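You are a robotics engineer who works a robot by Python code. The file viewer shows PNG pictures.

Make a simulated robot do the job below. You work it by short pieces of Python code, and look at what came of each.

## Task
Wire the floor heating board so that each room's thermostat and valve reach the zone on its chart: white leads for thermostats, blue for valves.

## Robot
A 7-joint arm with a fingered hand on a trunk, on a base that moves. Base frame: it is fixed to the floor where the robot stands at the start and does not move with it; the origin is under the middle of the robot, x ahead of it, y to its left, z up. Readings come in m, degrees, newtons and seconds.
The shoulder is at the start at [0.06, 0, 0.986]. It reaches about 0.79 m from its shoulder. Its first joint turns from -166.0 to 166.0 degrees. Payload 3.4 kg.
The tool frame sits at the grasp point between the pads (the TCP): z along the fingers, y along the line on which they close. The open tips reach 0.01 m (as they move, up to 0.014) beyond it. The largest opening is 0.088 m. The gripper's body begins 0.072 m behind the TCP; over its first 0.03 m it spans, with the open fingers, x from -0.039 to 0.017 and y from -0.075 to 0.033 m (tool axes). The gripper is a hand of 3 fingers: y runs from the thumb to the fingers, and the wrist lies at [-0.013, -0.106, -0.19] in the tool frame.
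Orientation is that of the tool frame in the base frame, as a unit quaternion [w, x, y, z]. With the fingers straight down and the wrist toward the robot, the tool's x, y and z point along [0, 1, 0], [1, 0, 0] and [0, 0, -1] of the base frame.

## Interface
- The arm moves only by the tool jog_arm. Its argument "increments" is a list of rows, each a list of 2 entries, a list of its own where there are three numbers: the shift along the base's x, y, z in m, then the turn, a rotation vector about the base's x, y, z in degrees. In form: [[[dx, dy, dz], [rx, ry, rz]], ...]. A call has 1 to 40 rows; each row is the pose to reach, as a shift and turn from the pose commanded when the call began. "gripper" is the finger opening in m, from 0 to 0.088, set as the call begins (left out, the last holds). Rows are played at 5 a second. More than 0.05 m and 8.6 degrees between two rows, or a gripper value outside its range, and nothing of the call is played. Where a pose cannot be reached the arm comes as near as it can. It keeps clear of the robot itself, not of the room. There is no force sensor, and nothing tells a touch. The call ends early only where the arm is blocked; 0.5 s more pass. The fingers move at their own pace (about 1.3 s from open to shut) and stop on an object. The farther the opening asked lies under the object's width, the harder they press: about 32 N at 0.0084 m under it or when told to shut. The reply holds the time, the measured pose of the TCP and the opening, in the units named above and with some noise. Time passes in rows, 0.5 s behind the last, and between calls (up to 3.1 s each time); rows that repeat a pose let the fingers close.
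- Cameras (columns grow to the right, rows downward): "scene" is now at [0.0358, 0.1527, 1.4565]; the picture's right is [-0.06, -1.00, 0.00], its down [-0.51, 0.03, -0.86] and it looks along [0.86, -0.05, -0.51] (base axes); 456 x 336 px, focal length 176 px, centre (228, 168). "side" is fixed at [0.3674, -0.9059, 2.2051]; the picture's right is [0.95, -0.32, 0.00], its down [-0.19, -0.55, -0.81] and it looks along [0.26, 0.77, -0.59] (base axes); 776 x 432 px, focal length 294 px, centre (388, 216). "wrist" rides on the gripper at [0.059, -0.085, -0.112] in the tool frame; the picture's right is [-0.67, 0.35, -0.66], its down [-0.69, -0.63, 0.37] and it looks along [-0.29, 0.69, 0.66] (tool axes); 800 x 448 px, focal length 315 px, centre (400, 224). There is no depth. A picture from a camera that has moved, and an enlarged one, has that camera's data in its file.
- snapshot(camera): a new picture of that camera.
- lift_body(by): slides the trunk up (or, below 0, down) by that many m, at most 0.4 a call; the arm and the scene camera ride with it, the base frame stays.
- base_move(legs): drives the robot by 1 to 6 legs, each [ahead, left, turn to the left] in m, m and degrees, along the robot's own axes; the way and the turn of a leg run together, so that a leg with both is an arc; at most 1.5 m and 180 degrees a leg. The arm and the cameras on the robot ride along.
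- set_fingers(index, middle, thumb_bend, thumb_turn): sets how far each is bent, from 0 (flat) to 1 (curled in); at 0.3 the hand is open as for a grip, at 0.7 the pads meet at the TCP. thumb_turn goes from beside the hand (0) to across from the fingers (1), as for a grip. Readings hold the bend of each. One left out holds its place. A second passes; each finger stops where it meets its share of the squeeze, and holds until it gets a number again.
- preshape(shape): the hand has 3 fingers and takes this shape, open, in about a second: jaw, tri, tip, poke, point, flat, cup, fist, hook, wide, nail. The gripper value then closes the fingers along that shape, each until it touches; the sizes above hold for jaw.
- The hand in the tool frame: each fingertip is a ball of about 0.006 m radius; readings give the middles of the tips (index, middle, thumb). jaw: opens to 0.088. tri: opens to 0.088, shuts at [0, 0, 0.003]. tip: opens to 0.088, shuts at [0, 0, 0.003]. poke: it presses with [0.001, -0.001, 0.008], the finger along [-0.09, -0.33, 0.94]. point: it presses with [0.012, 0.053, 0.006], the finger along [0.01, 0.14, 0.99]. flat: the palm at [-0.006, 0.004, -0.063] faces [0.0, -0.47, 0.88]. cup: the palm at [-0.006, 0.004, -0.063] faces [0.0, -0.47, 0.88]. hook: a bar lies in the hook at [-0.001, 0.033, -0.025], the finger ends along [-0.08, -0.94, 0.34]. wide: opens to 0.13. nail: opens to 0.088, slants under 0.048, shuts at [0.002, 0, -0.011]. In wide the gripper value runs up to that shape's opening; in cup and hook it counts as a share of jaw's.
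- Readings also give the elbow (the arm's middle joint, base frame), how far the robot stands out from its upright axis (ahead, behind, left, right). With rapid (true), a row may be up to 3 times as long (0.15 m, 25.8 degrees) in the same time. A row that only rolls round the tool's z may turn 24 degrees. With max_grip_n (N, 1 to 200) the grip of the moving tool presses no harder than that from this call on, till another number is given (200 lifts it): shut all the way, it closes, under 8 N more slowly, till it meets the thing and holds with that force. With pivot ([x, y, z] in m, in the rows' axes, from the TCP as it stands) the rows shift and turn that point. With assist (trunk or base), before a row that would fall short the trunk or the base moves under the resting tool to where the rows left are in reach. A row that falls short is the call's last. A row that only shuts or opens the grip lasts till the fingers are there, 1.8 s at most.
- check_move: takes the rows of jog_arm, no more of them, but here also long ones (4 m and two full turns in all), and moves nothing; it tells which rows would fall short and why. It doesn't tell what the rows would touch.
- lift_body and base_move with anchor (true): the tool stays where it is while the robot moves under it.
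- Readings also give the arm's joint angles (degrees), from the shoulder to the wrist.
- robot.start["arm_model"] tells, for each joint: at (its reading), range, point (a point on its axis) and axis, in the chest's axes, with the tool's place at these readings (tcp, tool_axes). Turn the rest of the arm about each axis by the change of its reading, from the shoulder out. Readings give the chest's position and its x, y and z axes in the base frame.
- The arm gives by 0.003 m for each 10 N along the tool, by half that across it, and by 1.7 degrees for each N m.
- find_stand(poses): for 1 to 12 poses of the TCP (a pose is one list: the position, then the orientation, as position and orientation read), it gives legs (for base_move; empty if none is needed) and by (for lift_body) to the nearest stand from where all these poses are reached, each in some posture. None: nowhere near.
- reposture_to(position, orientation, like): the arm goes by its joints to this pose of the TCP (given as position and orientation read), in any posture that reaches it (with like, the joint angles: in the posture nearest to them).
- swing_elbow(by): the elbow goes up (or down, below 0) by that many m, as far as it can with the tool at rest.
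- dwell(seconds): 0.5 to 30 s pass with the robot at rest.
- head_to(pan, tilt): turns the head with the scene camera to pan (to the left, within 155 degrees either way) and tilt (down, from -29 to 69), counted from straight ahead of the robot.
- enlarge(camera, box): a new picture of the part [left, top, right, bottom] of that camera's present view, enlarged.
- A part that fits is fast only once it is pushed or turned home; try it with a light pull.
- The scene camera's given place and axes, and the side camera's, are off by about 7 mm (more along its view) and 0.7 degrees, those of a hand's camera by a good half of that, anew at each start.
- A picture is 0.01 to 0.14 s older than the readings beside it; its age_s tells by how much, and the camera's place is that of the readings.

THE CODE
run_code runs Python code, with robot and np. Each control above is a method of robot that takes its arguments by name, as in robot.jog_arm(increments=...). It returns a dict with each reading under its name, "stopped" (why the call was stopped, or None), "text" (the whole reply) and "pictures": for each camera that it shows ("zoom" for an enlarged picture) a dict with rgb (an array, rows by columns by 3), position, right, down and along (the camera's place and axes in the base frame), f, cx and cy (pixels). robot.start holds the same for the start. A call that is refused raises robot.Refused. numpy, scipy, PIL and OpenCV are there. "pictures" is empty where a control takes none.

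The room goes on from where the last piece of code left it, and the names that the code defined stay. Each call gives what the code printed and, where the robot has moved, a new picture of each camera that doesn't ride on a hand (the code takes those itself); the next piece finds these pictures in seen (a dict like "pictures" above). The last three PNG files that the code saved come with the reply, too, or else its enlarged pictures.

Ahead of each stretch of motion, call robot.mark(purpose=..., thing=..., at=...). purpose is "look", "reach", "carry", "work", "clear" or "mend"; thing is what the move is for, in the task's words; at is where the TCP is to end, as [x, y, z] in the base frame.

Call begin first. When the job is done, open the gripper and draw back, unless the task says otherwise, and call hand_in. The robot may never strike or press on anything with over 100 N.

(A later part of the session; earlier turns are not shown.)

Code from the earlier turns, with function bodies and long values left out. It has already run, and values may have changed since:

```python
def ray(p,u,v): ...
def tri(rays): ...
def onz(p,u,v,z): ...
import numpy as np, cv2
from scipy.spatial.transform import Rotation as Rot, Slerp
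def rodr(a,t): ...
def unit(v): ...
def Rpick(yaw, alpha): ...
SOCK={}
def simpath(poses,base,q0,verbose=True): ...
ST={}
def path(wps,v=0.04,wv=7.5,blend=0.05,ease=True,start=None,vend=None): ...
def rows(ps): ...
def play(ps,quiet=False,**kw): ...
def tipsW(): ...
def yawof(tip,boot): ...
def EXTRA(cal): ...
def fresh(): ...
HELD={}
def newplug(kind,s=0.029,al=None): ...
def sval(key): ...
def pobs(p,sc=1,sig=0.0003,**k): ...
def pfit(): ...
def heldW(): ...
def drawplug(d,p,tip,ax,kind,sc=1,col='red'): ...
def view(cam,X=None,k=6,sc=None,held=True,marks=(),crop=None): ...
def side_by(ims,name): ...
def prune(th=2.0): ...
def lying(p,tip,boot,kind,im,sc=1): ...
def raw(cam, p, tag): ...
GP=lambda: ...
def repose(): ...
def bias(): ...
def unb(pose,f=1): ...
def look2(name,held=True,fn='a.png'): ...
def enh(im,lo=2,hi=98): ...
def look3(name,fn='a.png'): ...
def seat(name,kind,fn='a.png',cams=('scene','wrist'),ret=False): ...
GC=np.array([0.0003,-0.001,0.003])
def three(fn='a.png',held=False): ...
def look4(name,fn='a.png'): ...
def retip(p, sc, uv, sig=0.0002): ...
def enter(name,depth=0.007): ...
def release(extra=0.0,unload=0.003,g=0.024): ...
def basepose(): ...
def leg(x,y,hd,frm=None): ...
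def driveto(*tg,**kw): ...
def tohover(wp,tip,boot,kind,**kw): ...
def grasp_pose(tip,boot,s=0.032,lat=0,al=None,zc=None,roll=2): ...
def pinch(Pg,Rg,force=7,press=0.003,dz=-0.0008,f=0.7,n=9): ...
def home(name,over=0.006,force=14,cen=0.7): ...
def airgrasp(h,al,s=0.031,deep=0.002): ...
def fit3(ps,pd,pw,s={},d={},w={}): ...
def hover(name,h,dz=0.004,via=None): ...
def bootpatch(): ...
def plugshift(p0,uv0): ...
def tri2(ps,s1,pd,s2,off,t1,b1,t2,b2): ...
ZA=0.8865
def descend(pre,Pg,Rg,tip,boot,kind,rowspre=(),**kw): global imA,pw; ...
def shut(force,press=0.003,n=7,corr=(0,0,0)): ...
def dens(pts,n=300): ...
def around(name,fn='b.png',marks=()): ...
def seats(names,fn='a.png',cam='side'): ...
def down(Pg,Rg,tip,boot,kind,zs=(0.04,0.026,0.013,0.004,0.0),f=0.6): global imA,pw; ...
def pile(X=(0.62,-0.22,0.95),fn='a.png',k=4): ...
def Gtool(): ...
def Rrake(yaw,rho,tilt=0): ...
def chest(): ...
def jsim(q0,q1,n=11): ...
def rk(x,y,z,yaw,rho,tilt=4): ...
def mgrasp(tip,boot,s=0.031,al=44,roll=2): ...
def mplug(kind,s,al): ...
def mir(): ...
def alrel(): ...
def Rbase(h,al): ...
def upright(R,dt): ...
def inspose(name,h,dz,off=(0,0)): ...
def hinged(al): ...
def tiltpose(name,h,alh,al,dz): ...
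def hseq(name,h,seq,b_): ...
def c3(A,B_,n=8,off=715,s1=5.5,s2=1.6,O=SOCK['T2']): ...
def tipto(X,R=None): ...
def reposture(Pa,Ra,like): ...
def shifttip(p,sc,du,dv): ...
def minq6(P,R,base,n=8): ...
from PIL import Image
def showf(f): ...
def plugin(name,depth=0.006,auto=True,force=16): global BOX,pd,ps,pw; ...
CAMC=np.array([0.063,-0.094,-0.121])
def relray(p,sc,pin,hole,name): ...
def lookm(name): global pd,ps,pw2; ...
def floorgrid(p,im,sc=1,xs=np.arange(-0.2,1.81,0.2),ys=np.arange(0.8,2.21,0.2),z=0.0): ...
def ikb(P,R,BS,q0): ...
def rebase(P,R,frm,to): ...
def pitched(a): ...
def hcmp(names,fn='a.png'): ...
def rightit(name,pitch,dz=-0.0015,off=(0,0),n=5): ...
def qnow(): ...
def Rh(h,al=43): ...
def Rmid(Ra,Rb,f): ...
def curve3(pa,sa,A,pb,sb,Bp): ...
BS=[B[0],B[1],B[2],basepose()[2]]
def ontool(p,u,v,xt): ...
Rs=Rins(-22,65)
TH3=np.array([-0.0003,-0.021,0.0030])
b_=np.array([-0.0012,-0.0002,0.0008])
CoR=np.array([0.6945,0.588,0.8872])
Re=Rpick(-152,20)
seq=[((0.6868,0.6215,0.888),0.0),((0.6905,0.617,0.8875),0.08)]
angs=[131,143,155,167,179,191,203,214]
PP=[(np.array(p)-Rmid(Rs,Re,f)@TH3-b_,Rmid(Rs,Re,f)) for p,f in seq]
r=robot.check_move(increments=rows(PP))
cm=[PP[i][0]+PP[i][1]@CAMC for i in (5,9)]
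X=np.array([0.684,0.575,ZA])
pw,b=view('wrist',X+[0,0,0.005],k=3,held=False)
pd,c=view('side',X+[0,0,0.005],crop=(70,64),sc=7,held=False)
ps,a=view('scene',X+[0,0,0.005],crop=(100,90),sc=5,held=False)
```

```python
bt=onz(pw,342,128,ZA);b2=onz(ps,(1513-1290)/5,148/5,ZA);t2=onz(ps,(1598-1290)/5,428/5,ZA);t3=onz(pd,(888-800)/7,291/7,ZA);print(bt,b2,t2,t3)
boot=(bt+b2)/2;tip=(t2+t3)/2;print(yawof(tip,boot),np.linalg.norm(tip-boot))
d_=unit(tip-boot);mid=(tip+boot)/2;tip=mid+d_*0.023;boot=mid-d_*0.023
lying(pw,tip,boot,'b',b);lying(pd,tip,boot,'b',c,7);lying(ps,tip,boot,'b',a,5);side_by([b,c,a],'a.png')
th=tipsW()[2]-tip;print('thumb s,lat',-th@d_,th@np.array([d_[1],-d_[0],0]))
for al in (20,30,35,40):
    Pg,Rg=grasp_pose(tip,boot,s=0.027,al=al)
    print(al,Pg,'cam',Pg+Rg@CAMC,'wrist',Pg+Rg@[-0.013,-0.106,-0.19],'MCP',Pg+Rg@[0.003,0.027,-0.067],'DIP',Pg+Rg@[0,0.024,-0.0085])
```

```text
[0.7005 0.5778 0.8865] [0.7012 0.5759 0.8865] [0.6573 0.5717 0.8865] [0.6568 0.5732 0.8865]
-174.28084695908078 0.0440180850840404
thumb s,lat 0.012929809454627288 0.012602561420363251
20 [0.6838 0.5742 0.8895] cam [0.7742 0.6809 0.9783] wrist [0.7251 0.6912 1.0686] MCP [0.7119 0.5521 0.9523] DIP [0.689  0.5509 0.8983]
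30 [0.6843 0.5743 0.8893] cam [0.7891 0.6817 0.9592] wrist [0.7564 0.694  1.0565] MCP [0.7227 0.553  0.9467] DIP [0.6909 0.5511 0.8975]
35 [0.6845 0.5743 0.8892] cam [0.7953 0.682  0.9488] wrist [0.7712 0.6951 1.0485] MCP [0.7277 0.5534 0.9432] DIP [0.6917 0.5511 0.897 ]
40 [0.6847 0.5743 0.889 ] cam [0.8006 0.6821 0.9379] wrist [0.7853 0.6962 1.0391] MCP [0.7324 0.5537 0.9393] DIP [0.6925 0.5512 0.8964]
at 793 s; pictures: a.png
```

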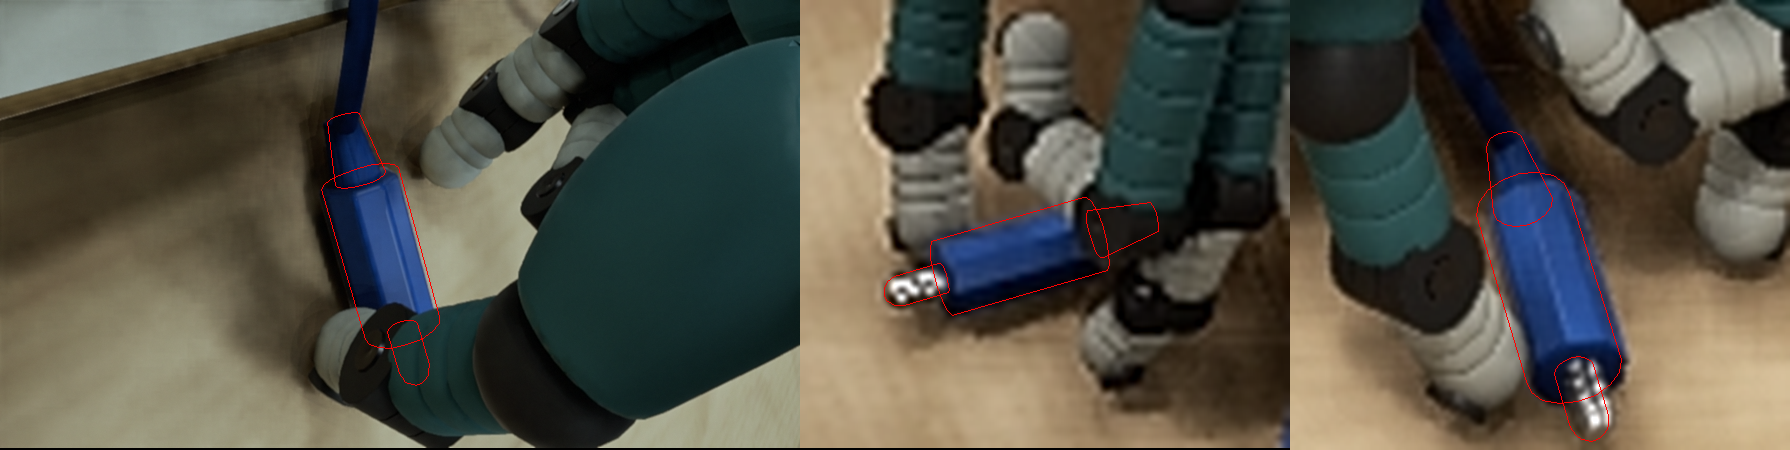

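```python
TH2=np.array([-0.0003,-0.016,0.0030]);b_=np.array([-0.0015,-0.0002,0.0008])
R0_=ST['cR'].copy();Re2=Rpick(-139,30);PP=[]
for f in (0.1,0.3,0.5,0.7,0.88,1.0):
    a_=186+40*f;c_=np.array([0.702,0.577-0.0035*f,0.8872])
    p=c_+0.0340*np.array([np.cos(np.radians(a_-21.5)),np.sin(np.radians(a_-21.5)),0]);r=Rmid(R0_,Re2,f);PP.append((p-r@TH2-b_,r))
print(PP[-1][0],PP[-1][0]+Re2@CAMC)
play(PP,gripper=0.02);print(ST['r']['fingertips'],np.round(tipsW(),4))
X=np.array([0.686,0.558,ZA])
pw,b=view('wrist',X+[0,0,0.005],k=3,held=False)
pd,c=view('side',X+[0,0,0.005],crop=(70,64),sc=7,held=False)
ps,a=view('scene',X+[0,0,0.005],crop=(100,90),sc=5,held=False)
side_by([b,c,a],'a.png')
```

```text
[0.6844 0.5487 0.8888] [0.7096 0.6951 0.9621]
t 794.9 P [0.6827 0.5492 0.8901] gap 0.0143 q [118 -55 115  83   2  68  48] | off mm [-1.7  0.5  1.3] deg [-0.2 -0.2 -0. ]
[[0.0012, 0.0098, 0.0026], [-0.0072, -0.0031, -0.0451], [0.0, -0.0127, 0.0014]] [[0.6889 0.5416 0.8873]
 [0.6928 0.5623 0.9328]
 [0.6738 0.5583 0.8889]]
at 795 s; pictures: scene, side, a.png
```

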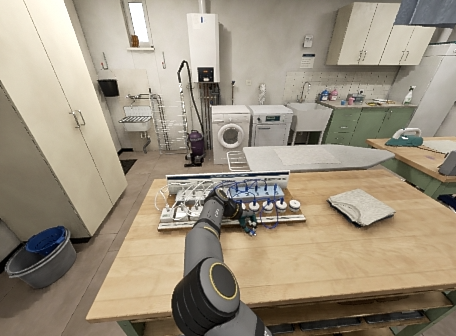

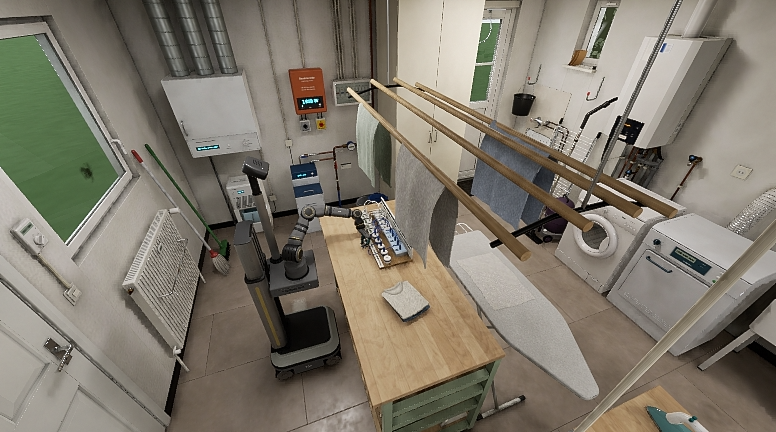

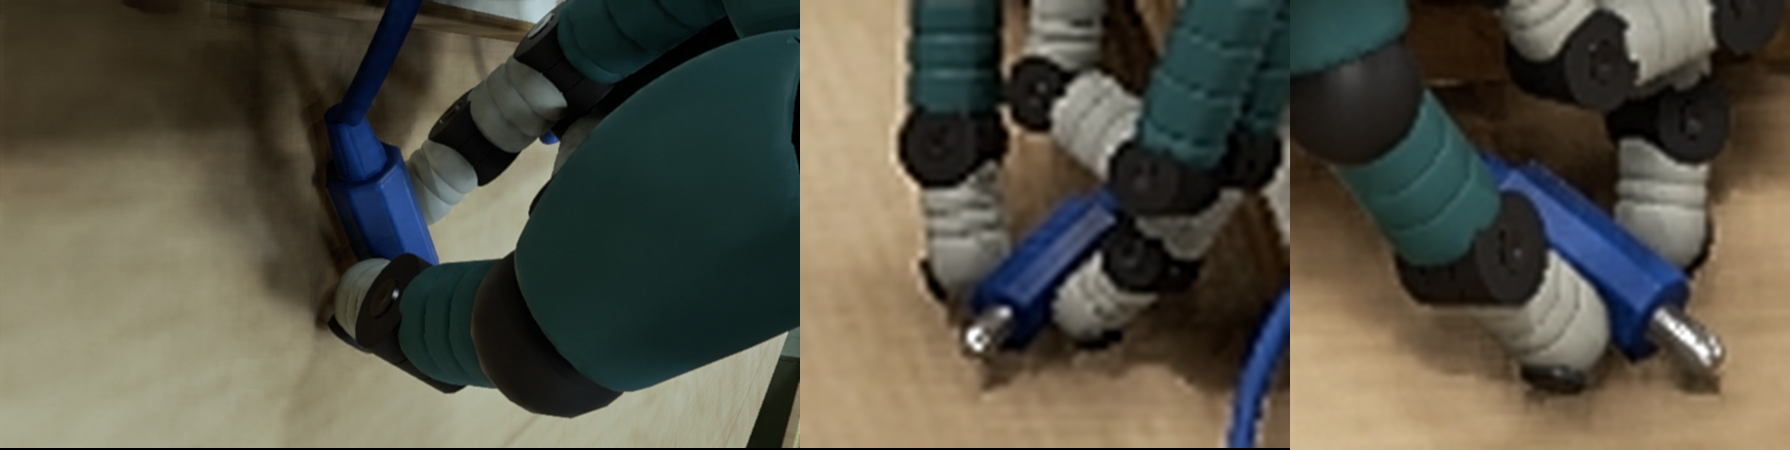

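```python
t2,e=tri([ray(ps,(1716-1290)/5,357/5),ray(pd,(977-800)/7,341/7)]);print('tip',t2,e)
bt=onz(pw,343,115,ZA);print('boot',bt,yawof(t2,bt),np.linalg.norm(t2-bt))
tip=t2.copy();tip[2]=ZA;boot=bt;d_=unit(tip-boot);mid=(tip+boot)/2;tip=mid+d_*0.023;boot=mid-d_*0.023
lying(pw,tip,boot,'b',b);lying(pd,tip,boot,'b',c,7);lying(ps,tip,boot,'b',a,5);side_by([b,c,a],'a.png')
for k in (0,2):
    th=tipsW()[k]-tip;print('s,lat',-th@d_,th@np.array([d_[1],-d_[0],0]))
for al in (30,35,40):
    Pg,Rg=grasp_pose(tip,boot,s=0.027,al=al)
    print(al,Pg,'cam',Pg+Rg@CAMC,'wrist',Pg+Rg@[-0.013,-0.106,-0.19],'MCP',Pg+Rg@[0.003,0.027,-0.067],'DIP',Pg+Rg@[0,0.024,-0.0085],'PIP',Pg+Rg@[0,0.031,-0.028])
```

```text
tip [0.6689 0.5385 0.8876] [np.float64(0.0007868835172274388), np.float64(0.0007868835172276376)]
boot [0.7025 0.5676 0.8865] -139.08430059895642 0.04450377163929415
s,lat 0.017945689569709485 -0.010775979890497209
s,lat 0.017489364288988143 0.011730276847257028
30 [0.6902 0.5558 0.8893] cam [0.714  0.7041 0.9592] wrist [0.6802 0.6952 1.0565] MCP [0.7339 0.5605 0.9467] DIP [0.709  0.5406 0.8975] PIP [0.7205 0.5422 0.9146]
35 [0.6904 0.5559 0.8892] cam [0.7189 0.7078 0.9488] wrist [0.6916 0.7047 1.0485] MCP [0.7378 0.5637 0.9432] DIP [0.7096 0.5412 0.897 ] PIP [0.7223 0.5436 0.9132]
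40 [0.6906 0.5561 0.889 ] cam [0.7231 0.711  0.9379] wrist [0.7024 0.7136 1.0391] MCP [0.7414 0.5667 0.9393] DIP [0.7103 0.5417 0.8964] PIP [0.724  0.545  0.9115]
at 795 s; pictures: a.png
```

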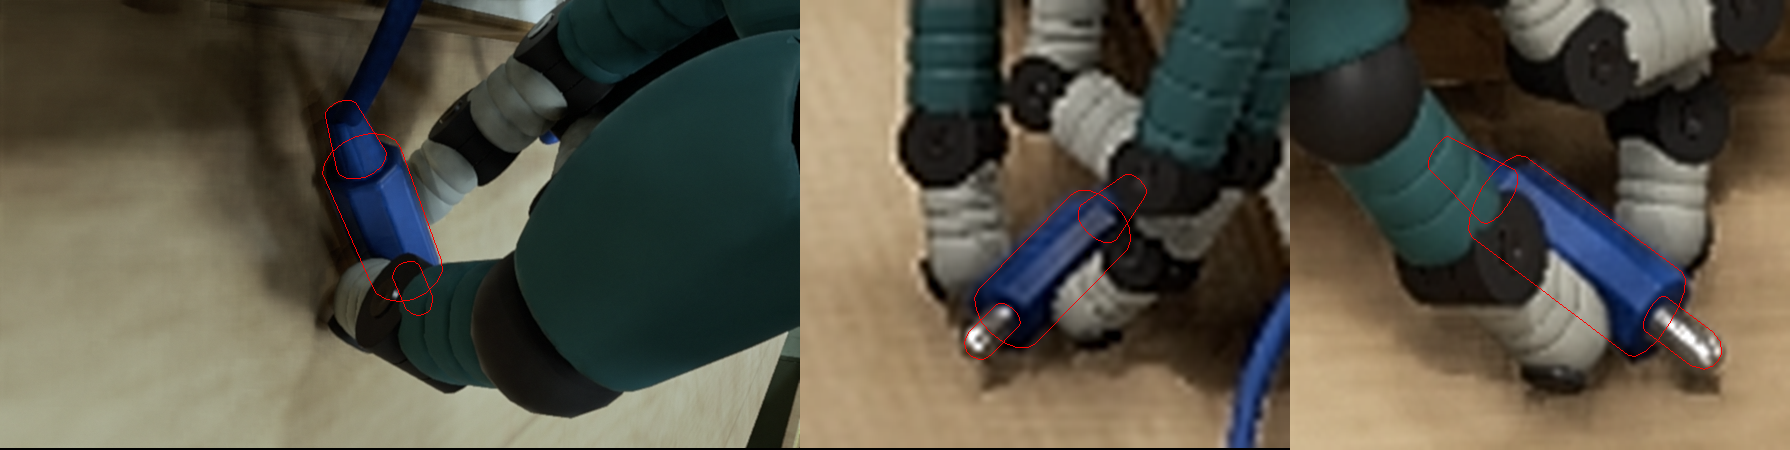

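```python
Pg,Rg=grasp_pose(tip,boot,s=0.0265,al=37)
Rg=rodr([0,0,1],np.radians(2))@Rg
b_=np.array([-0.0016,0.0003,0.001]);c0,R0_=ST['cP'].copy(),ST['cR'].copy()
robot.mark(purpose="reach", thing="last blue lead's plug", at=[float(x) for x in Pg])
PP=[(c0,R0_)]+[(c0+(Pg-b_-c0)*f,Rmid(R0_,Rg,f)) for f in (0.15,0.5,0.85,1.0)]
play(PP,gripper=0.021);print(ST['r']['fingertips'],np.round(tipsW(),4),(ST['P']-Pg)*1e3)
pw,imA=view('wrist',GP(),k=5,crop=(450,448),held=False);lying(pw,tip,boot,'b',imA)
pd,c=view('side',X+[0,0,0.005],crop=(70,64),sc=7,held=False);lying(pd,tip,boot,'b',c,7)
ps,a=view('scene',X+[0,0,0.005],crop=(100,90),sc=5,held=False);lying(ps,tip,boot,'b',a,5)
side_by([imA,c,a],'a.png')
```

```text
t 797.2 P [0.688  0.5528 0.89  ] gap 0.0210 q [119 -60 116  77  -1  73  46] | off mm [-3.7 -2.5  1.9] deg [-0.2 -0.4 -0.3]
[[-0.0003, 0.0129, 0.0028], [-0.0072, -0.0031, -0.0451], [-0.0011, -0.0164, 0.0019]] [[0.6954 0.542  0.8885]
 [0.7004 0.5708 0.9303]
 [0.6754 0.5635 0.8884]] [-2.1083 -2.8288  0.893 ]
at 797 s; pictures: scene, side, a.png
```

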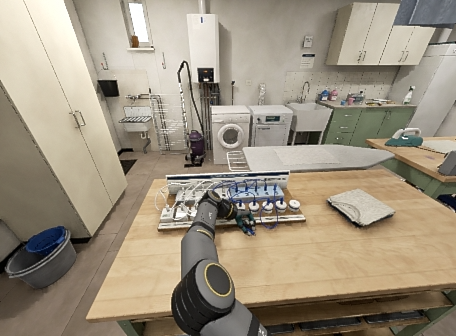

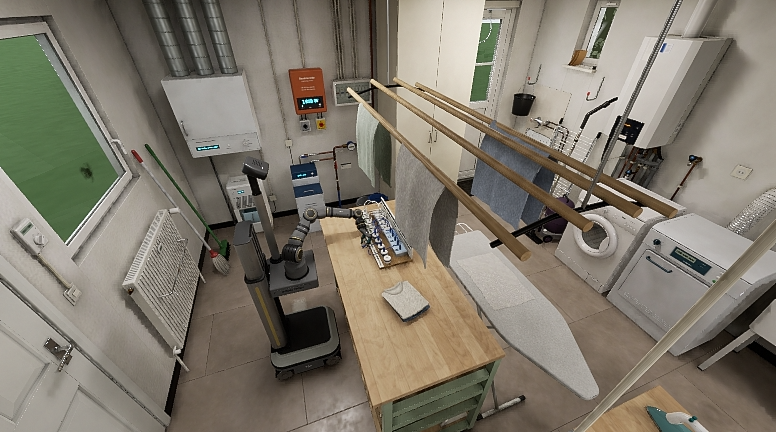

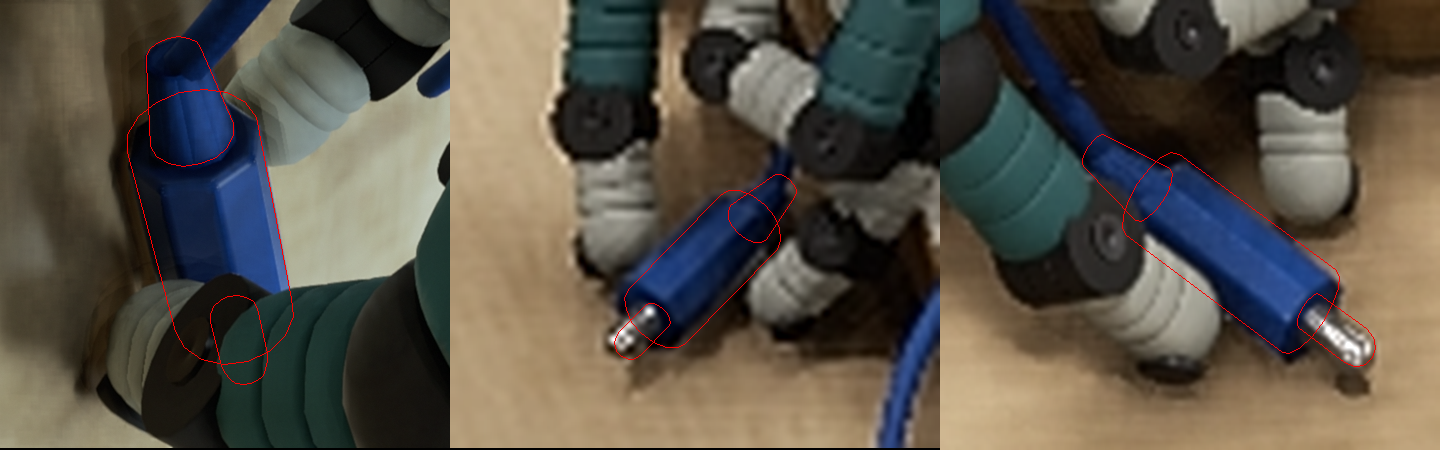

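```python
ok=shut(9,corr=(-0.0003,0.0005,0));print(ok)
d_=unit(tip-boot)
for k in (0,2):
    th=tipsW()[k]-tip;print('s,lat',-th@d_,th@np.array([d_[1],-d_[0],0]))
pile(np.array([0.78,0.50,0.97]),'c.png',5)
```

```text
t 799.5 P [0.6916 0.5552 0.8905] gap 0.0031 q [120 -60 116  76  -1  73  46] | off mm [ 0.2 -0.6  5.4] deg [-0.4 -0.4  0.2]
[[0.0007, 0.0093, 0.0047], [-0.0065, -0.0017, -0.0483], [-0.0022, -0.0106, 0.0028]] [0.6964 0.5467 0.8868] [0.6819 0.5606 0.8892] gap 0.0202
True
s,lat 0.02700947319342353 -0.01179873138557917
s,lat 0.025070508390442704 0.008167592214284713
at 800 s; pictures: scene, side, a.png, c.png
```

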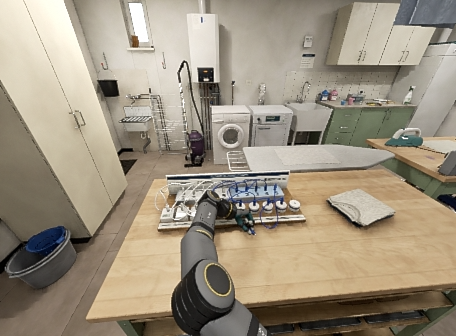

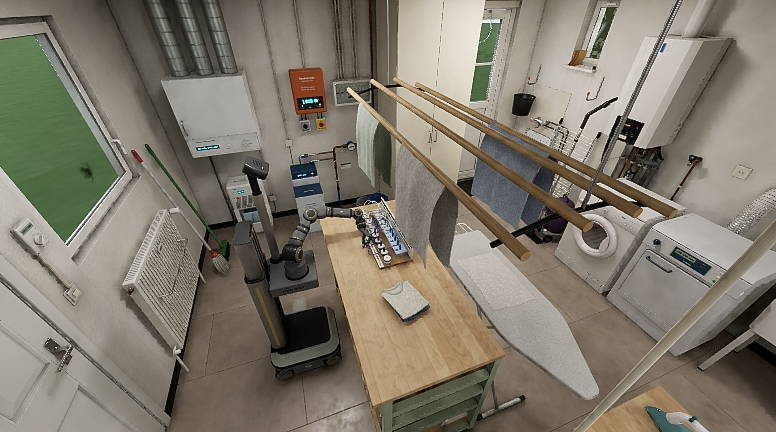

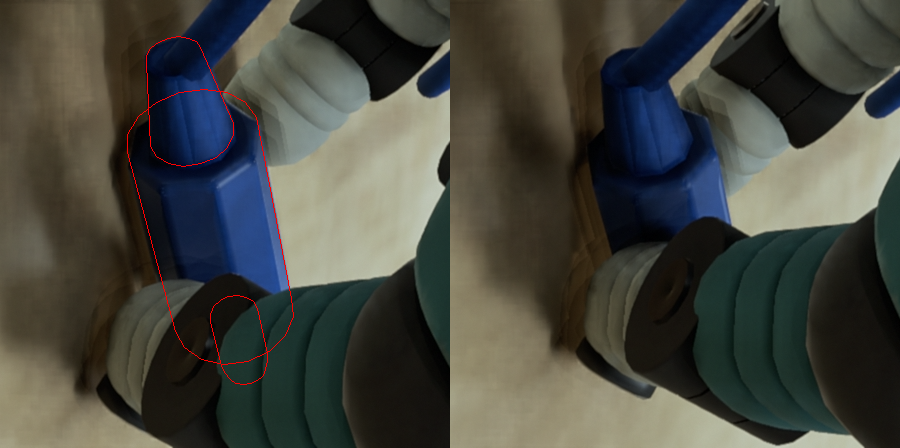

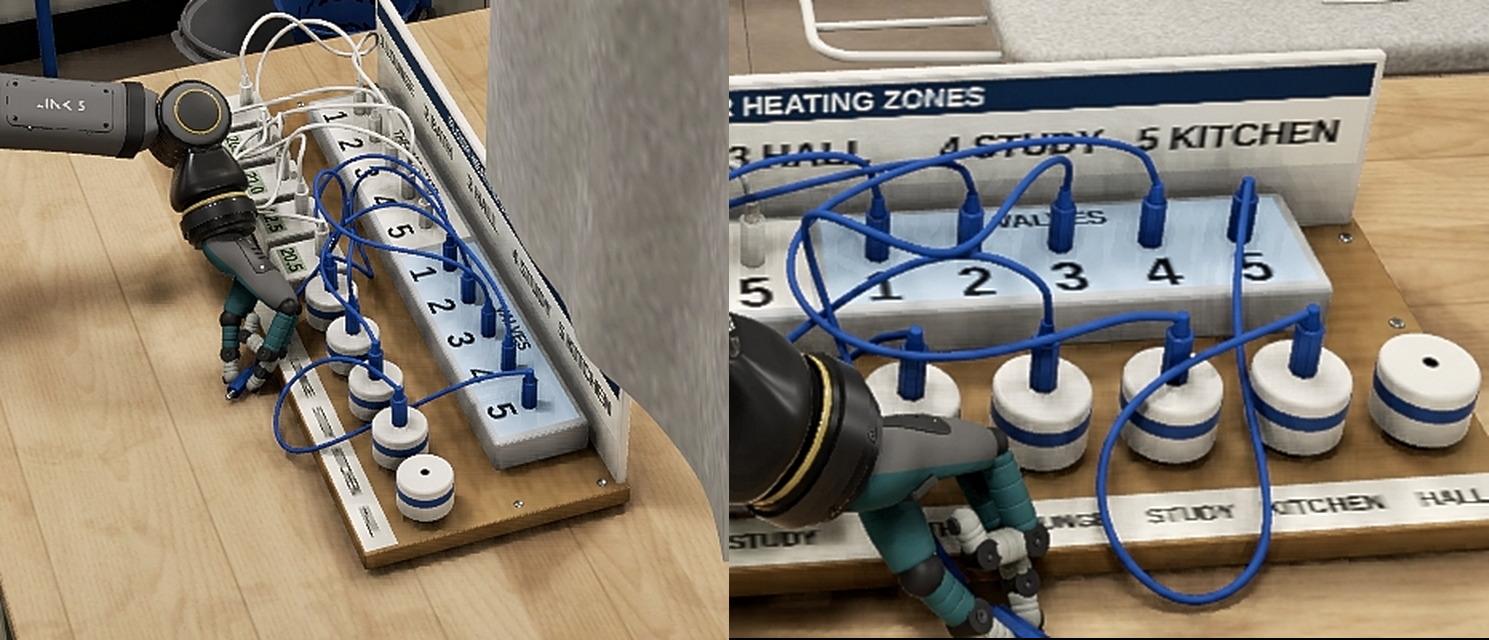

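```python
newplug('b',0.026,37)
ps,pd,pw=three(held=True)
```

```text
at 800 s; pictures: a.png
```

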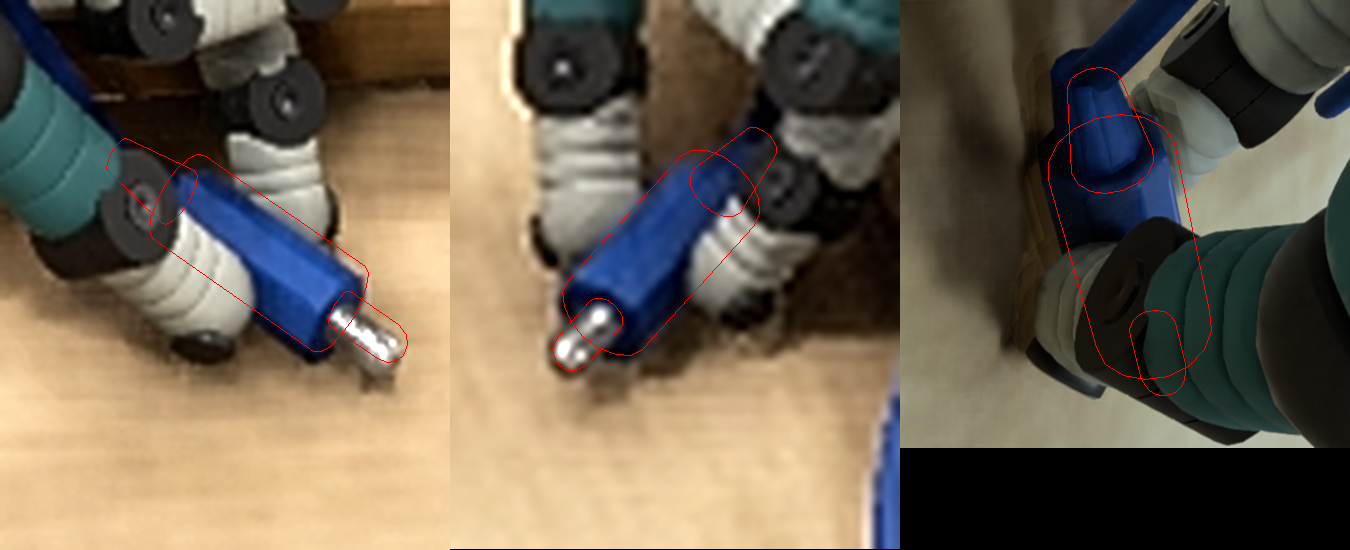

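```python
c0,R0_=ST['cP'].copy(),ST['cR'].copy();G0=c0+R0_@GC
R1_=rodr([0,0,1],np.radians(2))@grasp_pose(tip,boot,s=0.0265,al=43)[1]
robot.mark(purpose="carry", thing="last blue lead's plug to the hall valve", at=[float(x) for x in SOCK['V5']+[0,0,0.05]])
PP=[]
for f,g in ((0.15,0),(0.45,0.15),(0.75,0.5),(0.95,0.85),(1,1)):
    r=Rmid(R0_,R1_,g);PP.append((G0+np.array([-0.025,0.002,0.0005])*f-r@GC,r))
play(PP,max_grip_n=3);print(ST['r']['fingertips'],np.round(tipsW(),4))
ps,pd,pw=three()
```

```text
t 801.1 P [0.6674 0.5597 0.8897] gap 0.0012 q [117 -60 118  78  -5  76  46] | off mm [0.8 1.7 4.2] deg [-0.2 -0.3  0.1]
[[-0.0005, 0.0117, 0.0052], [-0.0071, -0.0032, -0.0457], [-0.001, -0.0107, 0.0032]] [[0.6726 0.5484 0.8867]
 [0.6831 0.5809 0.9278]
 [0.658  0.5655 0.8876]]
at 801 s; pictures: scene, side, a.png
```

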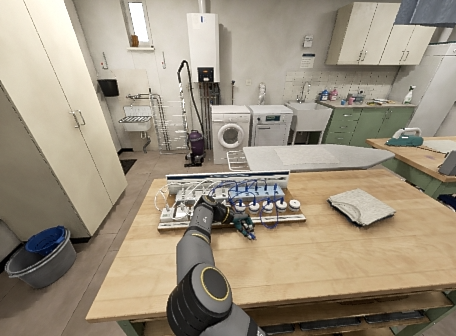

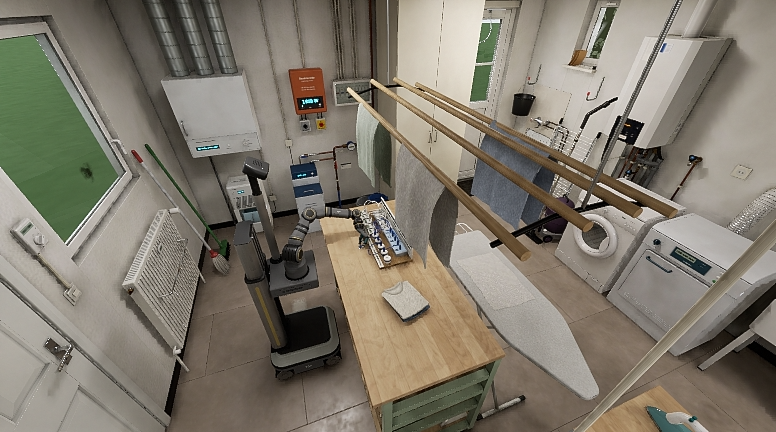

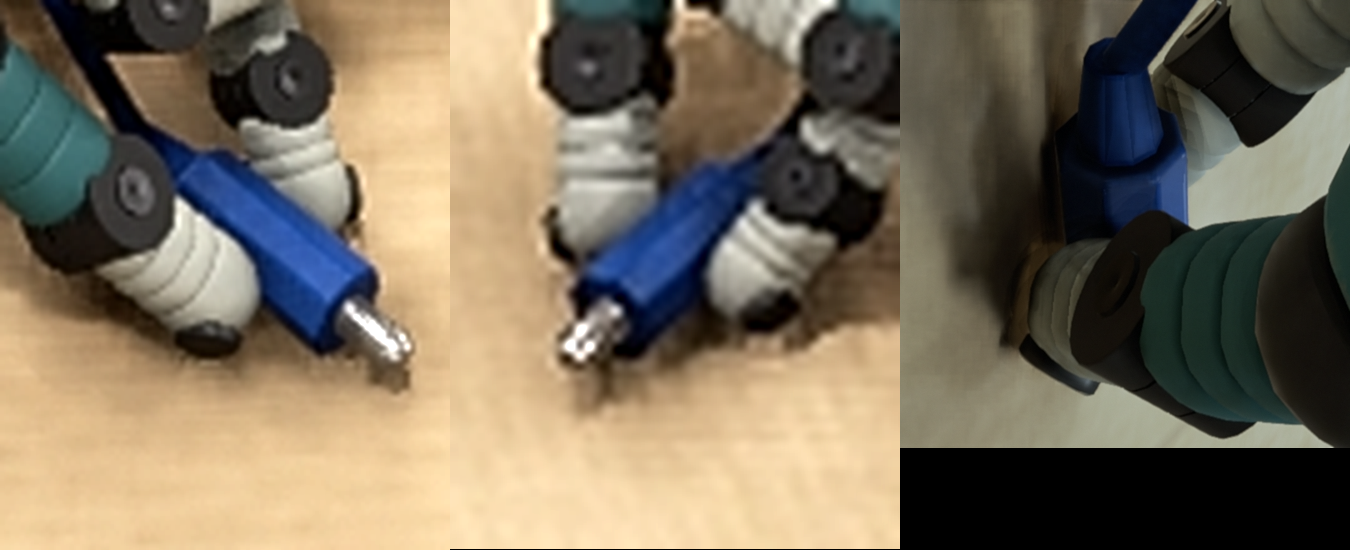

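```python
newplug('b',0.026,43)
P1,R1=inspose('V5',45,0.025);Rc=ST['cR'].copy();Pc=ST['cP'].copy()
W2=[(Pc+[-0.002,0,0.05],Rc),(np.array([0.675,0.55,1.03]),Rmid(Rc,R1,0.3)),(np.array([0.725,0.51,1.14]),Rmid(Rc,R1,0.75))]
W3=[(np.array([0.765,0.42,1.14]),R1),(np.array([0.778,0.36,1.08]),R1),(P1,R1)]
q2,w=simpath([('w%d'%i,p,r) for i,(p,r) in enumerate(W2+W3)],BS,qnow())
pre=[(Pc,Rc)]*2
PP=pre+path(W2,v=0.028,start=pre[-1]);PP3=path(W3,v=0.025,start=PP[-1]);print(len(PP),len(PP3))
for p,r in PP[::3]: print(np.round(p,3),'cam',np.round(p+r@CAMC,3))
r=robot.check_move(increments=rows((PP+PP3)[:40]));print(r['text'])
```

```text
w0         [115 -57 112  78  -5  80  41] err 0.000 elbow [0.37 0.71 1.12]
  w1         [105 -38  98  84   1  71  42] err 0.000 elbow [0.32 0.67 1.19]
  w2         [ 99 -15  86  84  12  53  43] err 0.000 elbow [0.29 0.58 1.24]
  w3         [138 -12 109  88  50  41  13] err 0.000 elbow [0.31 0.54 1.24]
  w4         [153 -29 108  89  80  50  -9] err 0.000 elbow [0.38 0.55 1.21]
  w5         [154 -42 106  97 102  54 -26] err 0.000 elbow [0.42 0.57 1.18]
14 12
[0.667 0.558 0.885] cam [0.696 0.716 0.928]
[0.666 0.557 0.927] cam [0.694 0.714 0.974]
[0.674 0.551 1.008] cam [0.684 0.692 1.095]
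[0.695 0.534 1.075] cam [0.675 0.645 1.195]
[0.722 0.513 1.133] cam [0.666 0.59  1.268]
every row is in reach
fingertips at the last pose, as now bent (base frame): [[0.788, 0.343, 0.989], [0.748, 0.323, 1.019], [0.771, 0.357, 0.99]]
at 801 s; pictures: scene, side
```

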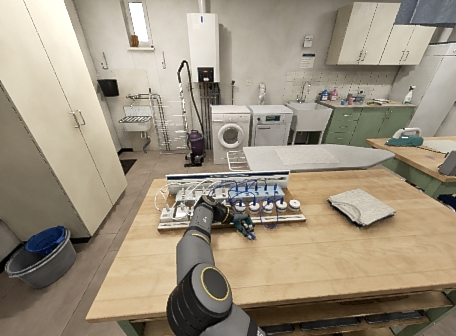

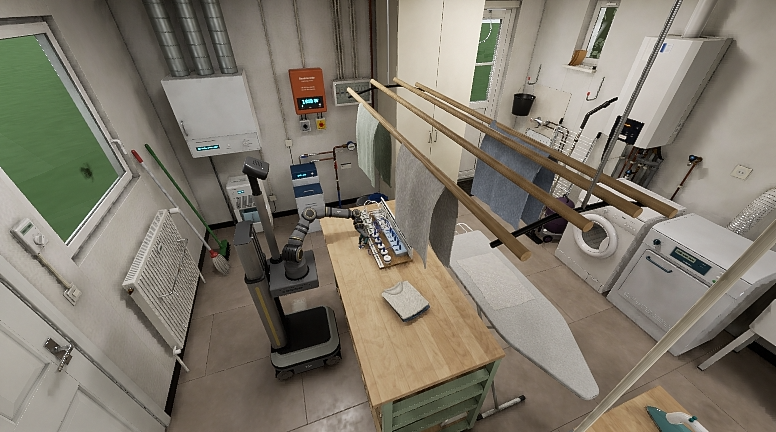

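```python
play(PP,max_grip_n=9);ft=np.array(ST['r']['fingertips']);print(ft.tolist(),np.linalg.norm(ft[0]-ft[2]))
pile(np.array([0.77,0.53,1.03]),'c.png',4.5)
pw,b=view('wrist',GP(),k=2.5,held=True);b.save('a.png')
```

```text
t 804.4 P [0.7223 0.509  1.1378] gap 0.0012 q [100 -10  92  84   2  53  49] | off mm [-2.7 -1.  -2.2] deg [ 0.2  0.2 -0.1]
[[-0.0002, 0.0093, 0.0038], [-0.007, -0.0031, -0.0469], [-0.0022, -0.0115, 0.0028]] 0.020919847035769646
at 804 s; pictures: scene, side, c.png, a.png
```

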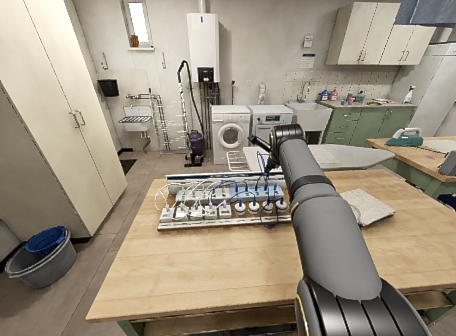

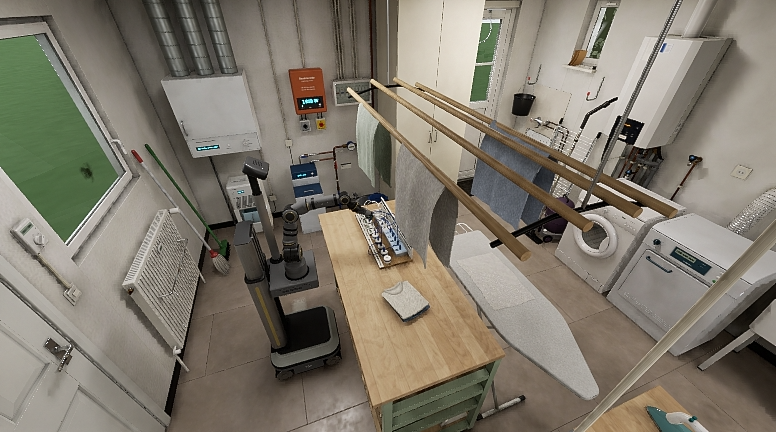

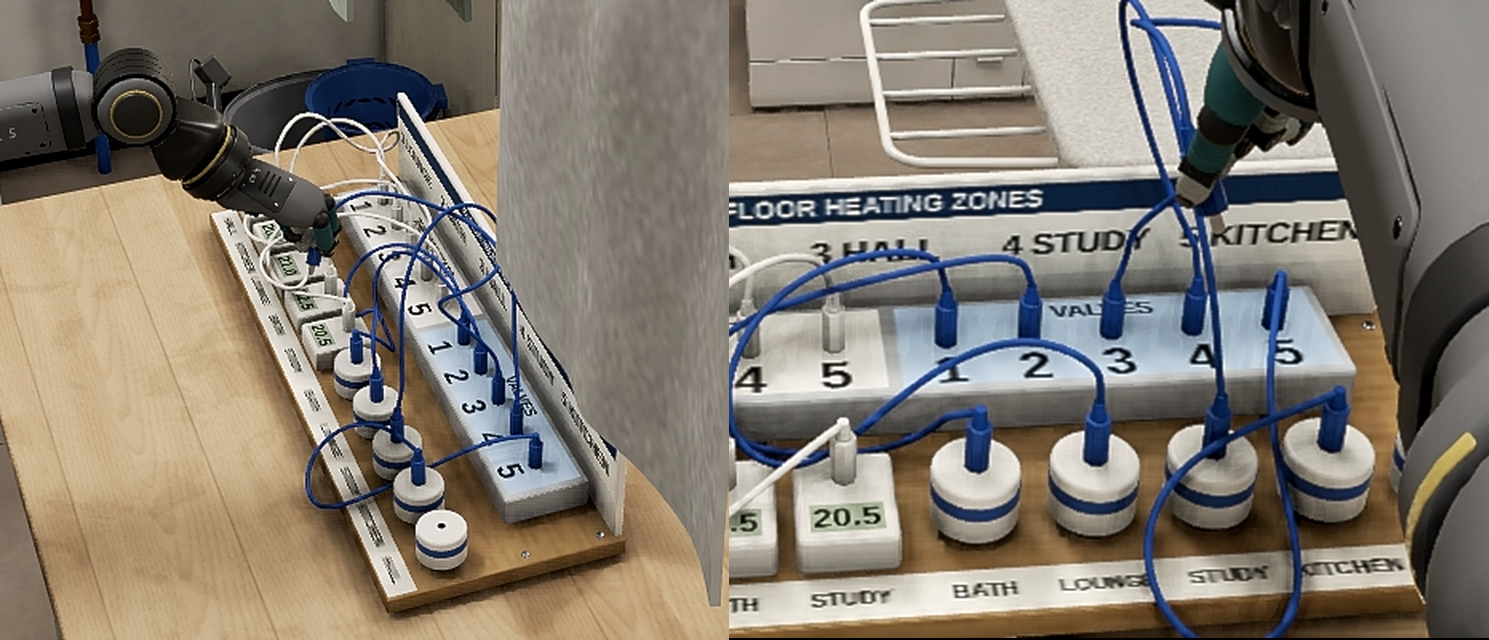

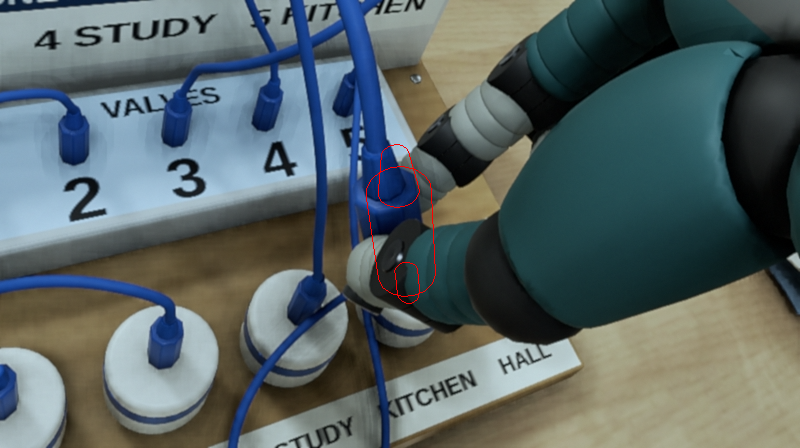

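```python
X=np.array([0.80,0.49,1.08])
p1,a=view('scene',X,crop=(300,336),sc=2.2,held=False,k=4);p2,c=view('side',X,crop=(240,260),sc=2.9,held=False,k=6)
side_by([enh(a,0.5,99.8),enh(c,0.5,99.8)],'c.png')
pw=robot.snapshot(camera='wrist')['pictures']['wrist'];Image.fromarray(pw['rgb']).save('a.png')
```

```text
at 804 s; pictures: c.png, a.png
```

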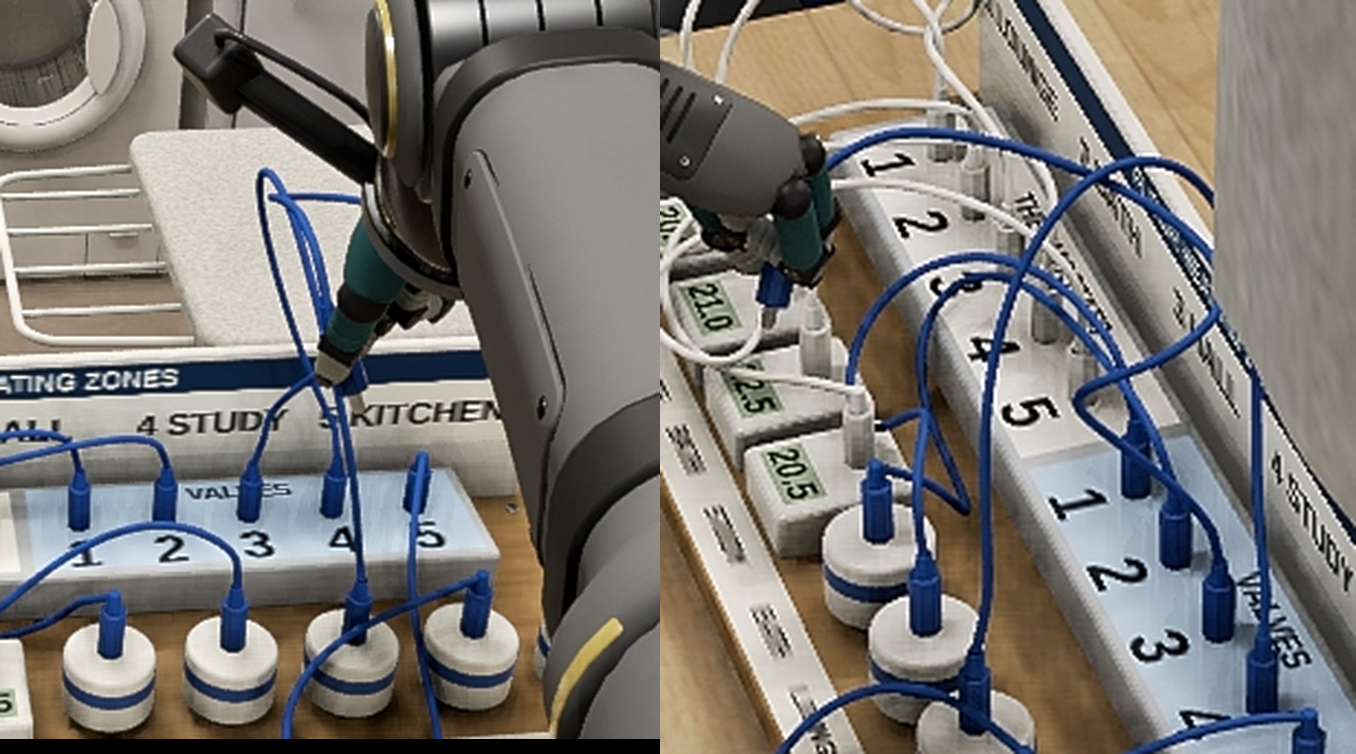

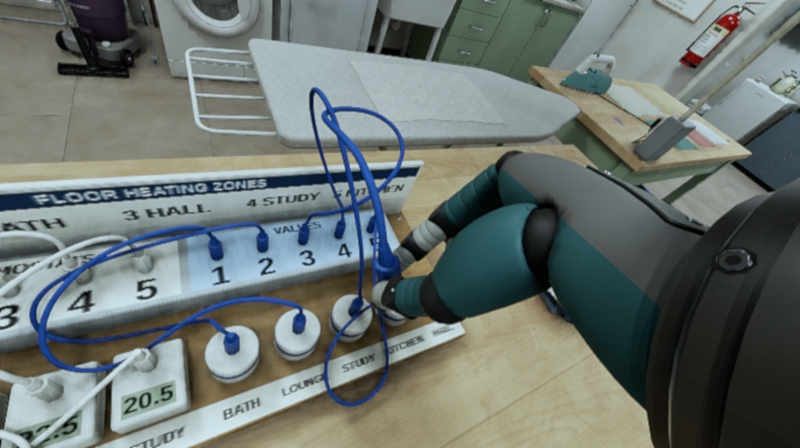

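```python
W3=[(np.array([0.75,0.43,1.125]),R1),(np.array([0.772,0.36,1.06]),R1),(P1+[0,0,0.012],R1),(P1,R1)]
PP3=path(W3,v=0.022);r=robot.check_move(increments=rows(PP3));print(r['text'])
play(PP3);ft=np.array(ST['r']['fingertips']);print(ft.tolist(),np.linalg.norm(ft[0]-ft[2]))
pile(np.array([0.79,0.45,0.98]),'c.png',4.5)
ps,pd,pw=three(held=True)
```

```text
every row is in reach
fingertips at the last pose, as now bent (base frame): [[0.786, 0.344, 0.99], [0.748, 0.323, 1.02], [0.77, 0.358, 0.99]]
t 808.2 P [0.7772 0.3484 0.9923] gap 0.0011 q [74 31 58 97  5 13 24] | off mm [-1.3 -0.9 -0.6] deg [ 0.1 -0.2 -0.1]
[[-0.0002, 0.0093, 0.0038], [-0.007, -0.0031, -0.0469], [-0.0021, -0.0121, 0.0022]] 0.02154367656645448
at 808 s; pictures: scene, side, c.png, a.png
```

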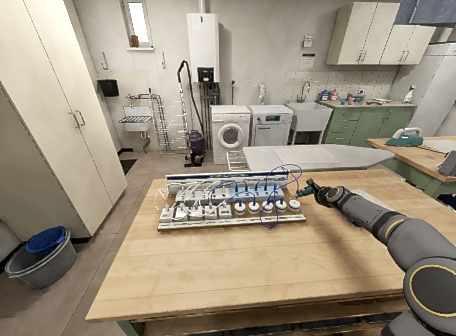

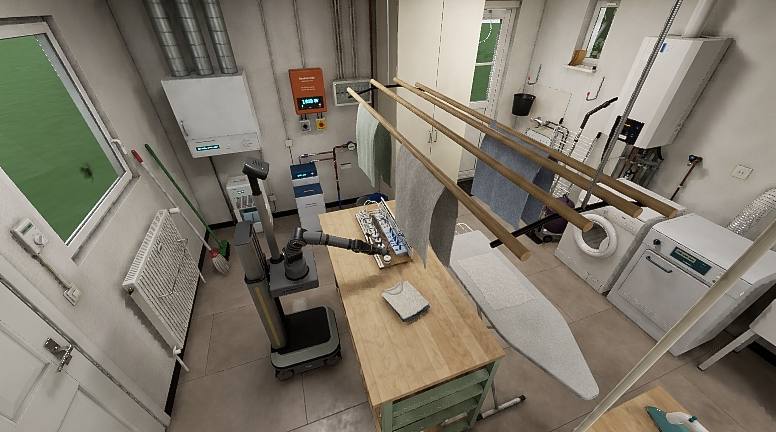

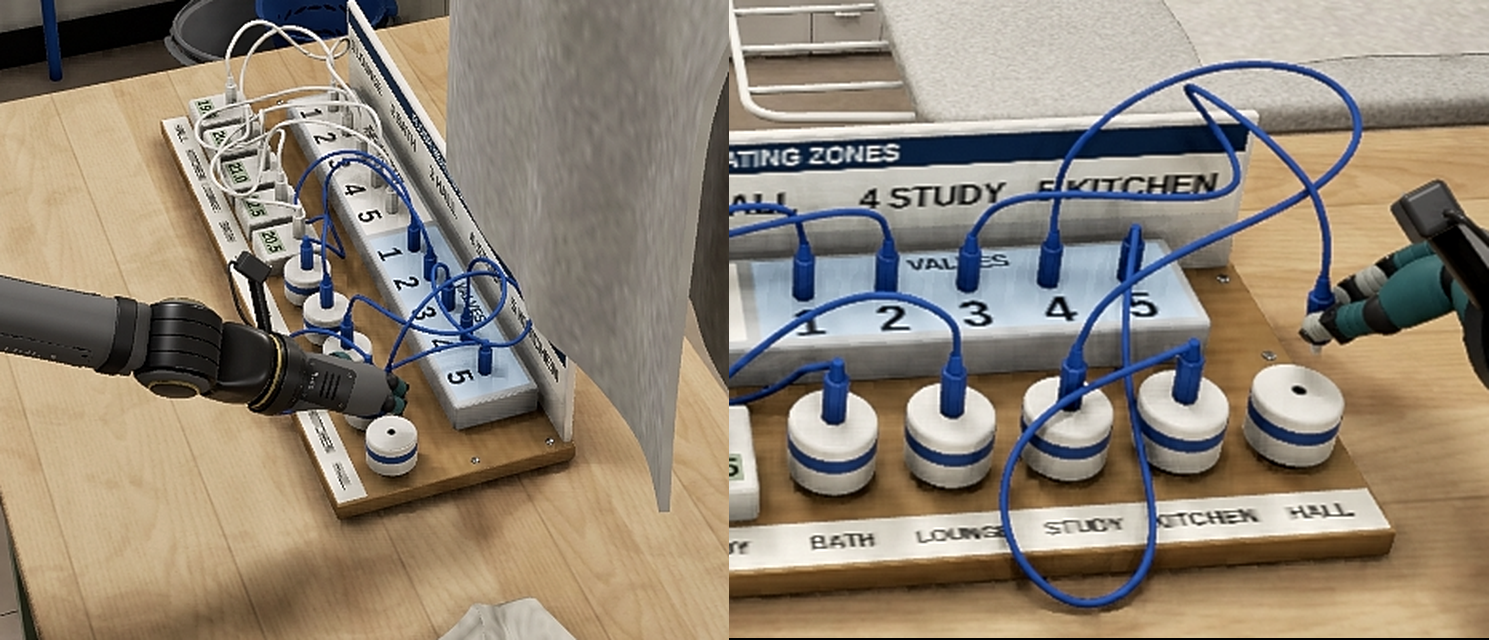

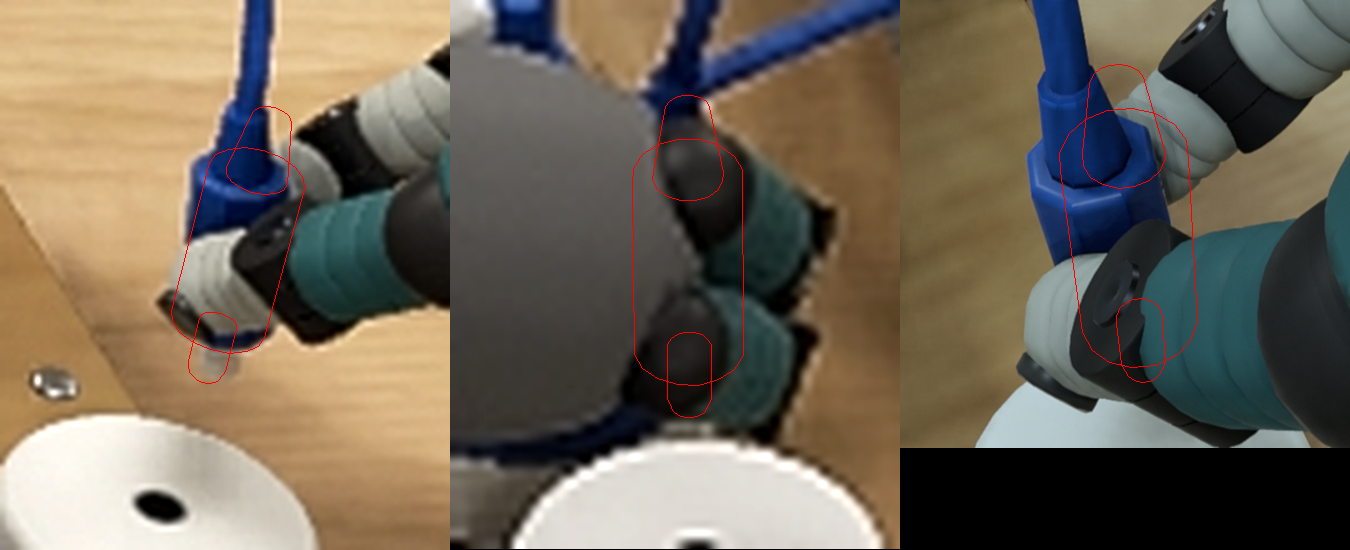

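```python
ps,pd,pw=three()
fit3(ps,pd,pw,dict(tip=(220,373),boot=(254,111)),{},dict(boot=(166,82),rear=(188,160)))
ft=np.array(ST['r']['fingertips']);m_=(ft[0]+ft[2])/2;a_=np.radians(alrel());print(alrel(),'axis beyond tips mm',((HELD['tip']-m_)@np.array([np.sin(a_),0,np.cos(a_)]))*1e3)
ps,pd,pw=three(held=True)
```

```text
tip(tool) mm [-18.9  -0.7  18.2] sd [0.4 0.8 0.6] side 3.6 pitch 5.1 deg s 23.4 res [-0.2 -0.1 -1.6 -1.   2.1  1.   1.9 -0.2 -0.9 -0.5 -0.9  0.8  0.4]
(array([0.7771, 0.3492, 0.9661]), array([-0.0148, -0.1049, -0.9944]))
37.90136728142754 axis beyond tips mm 1.061427803014652
at 808 s; pictures: a.png
```

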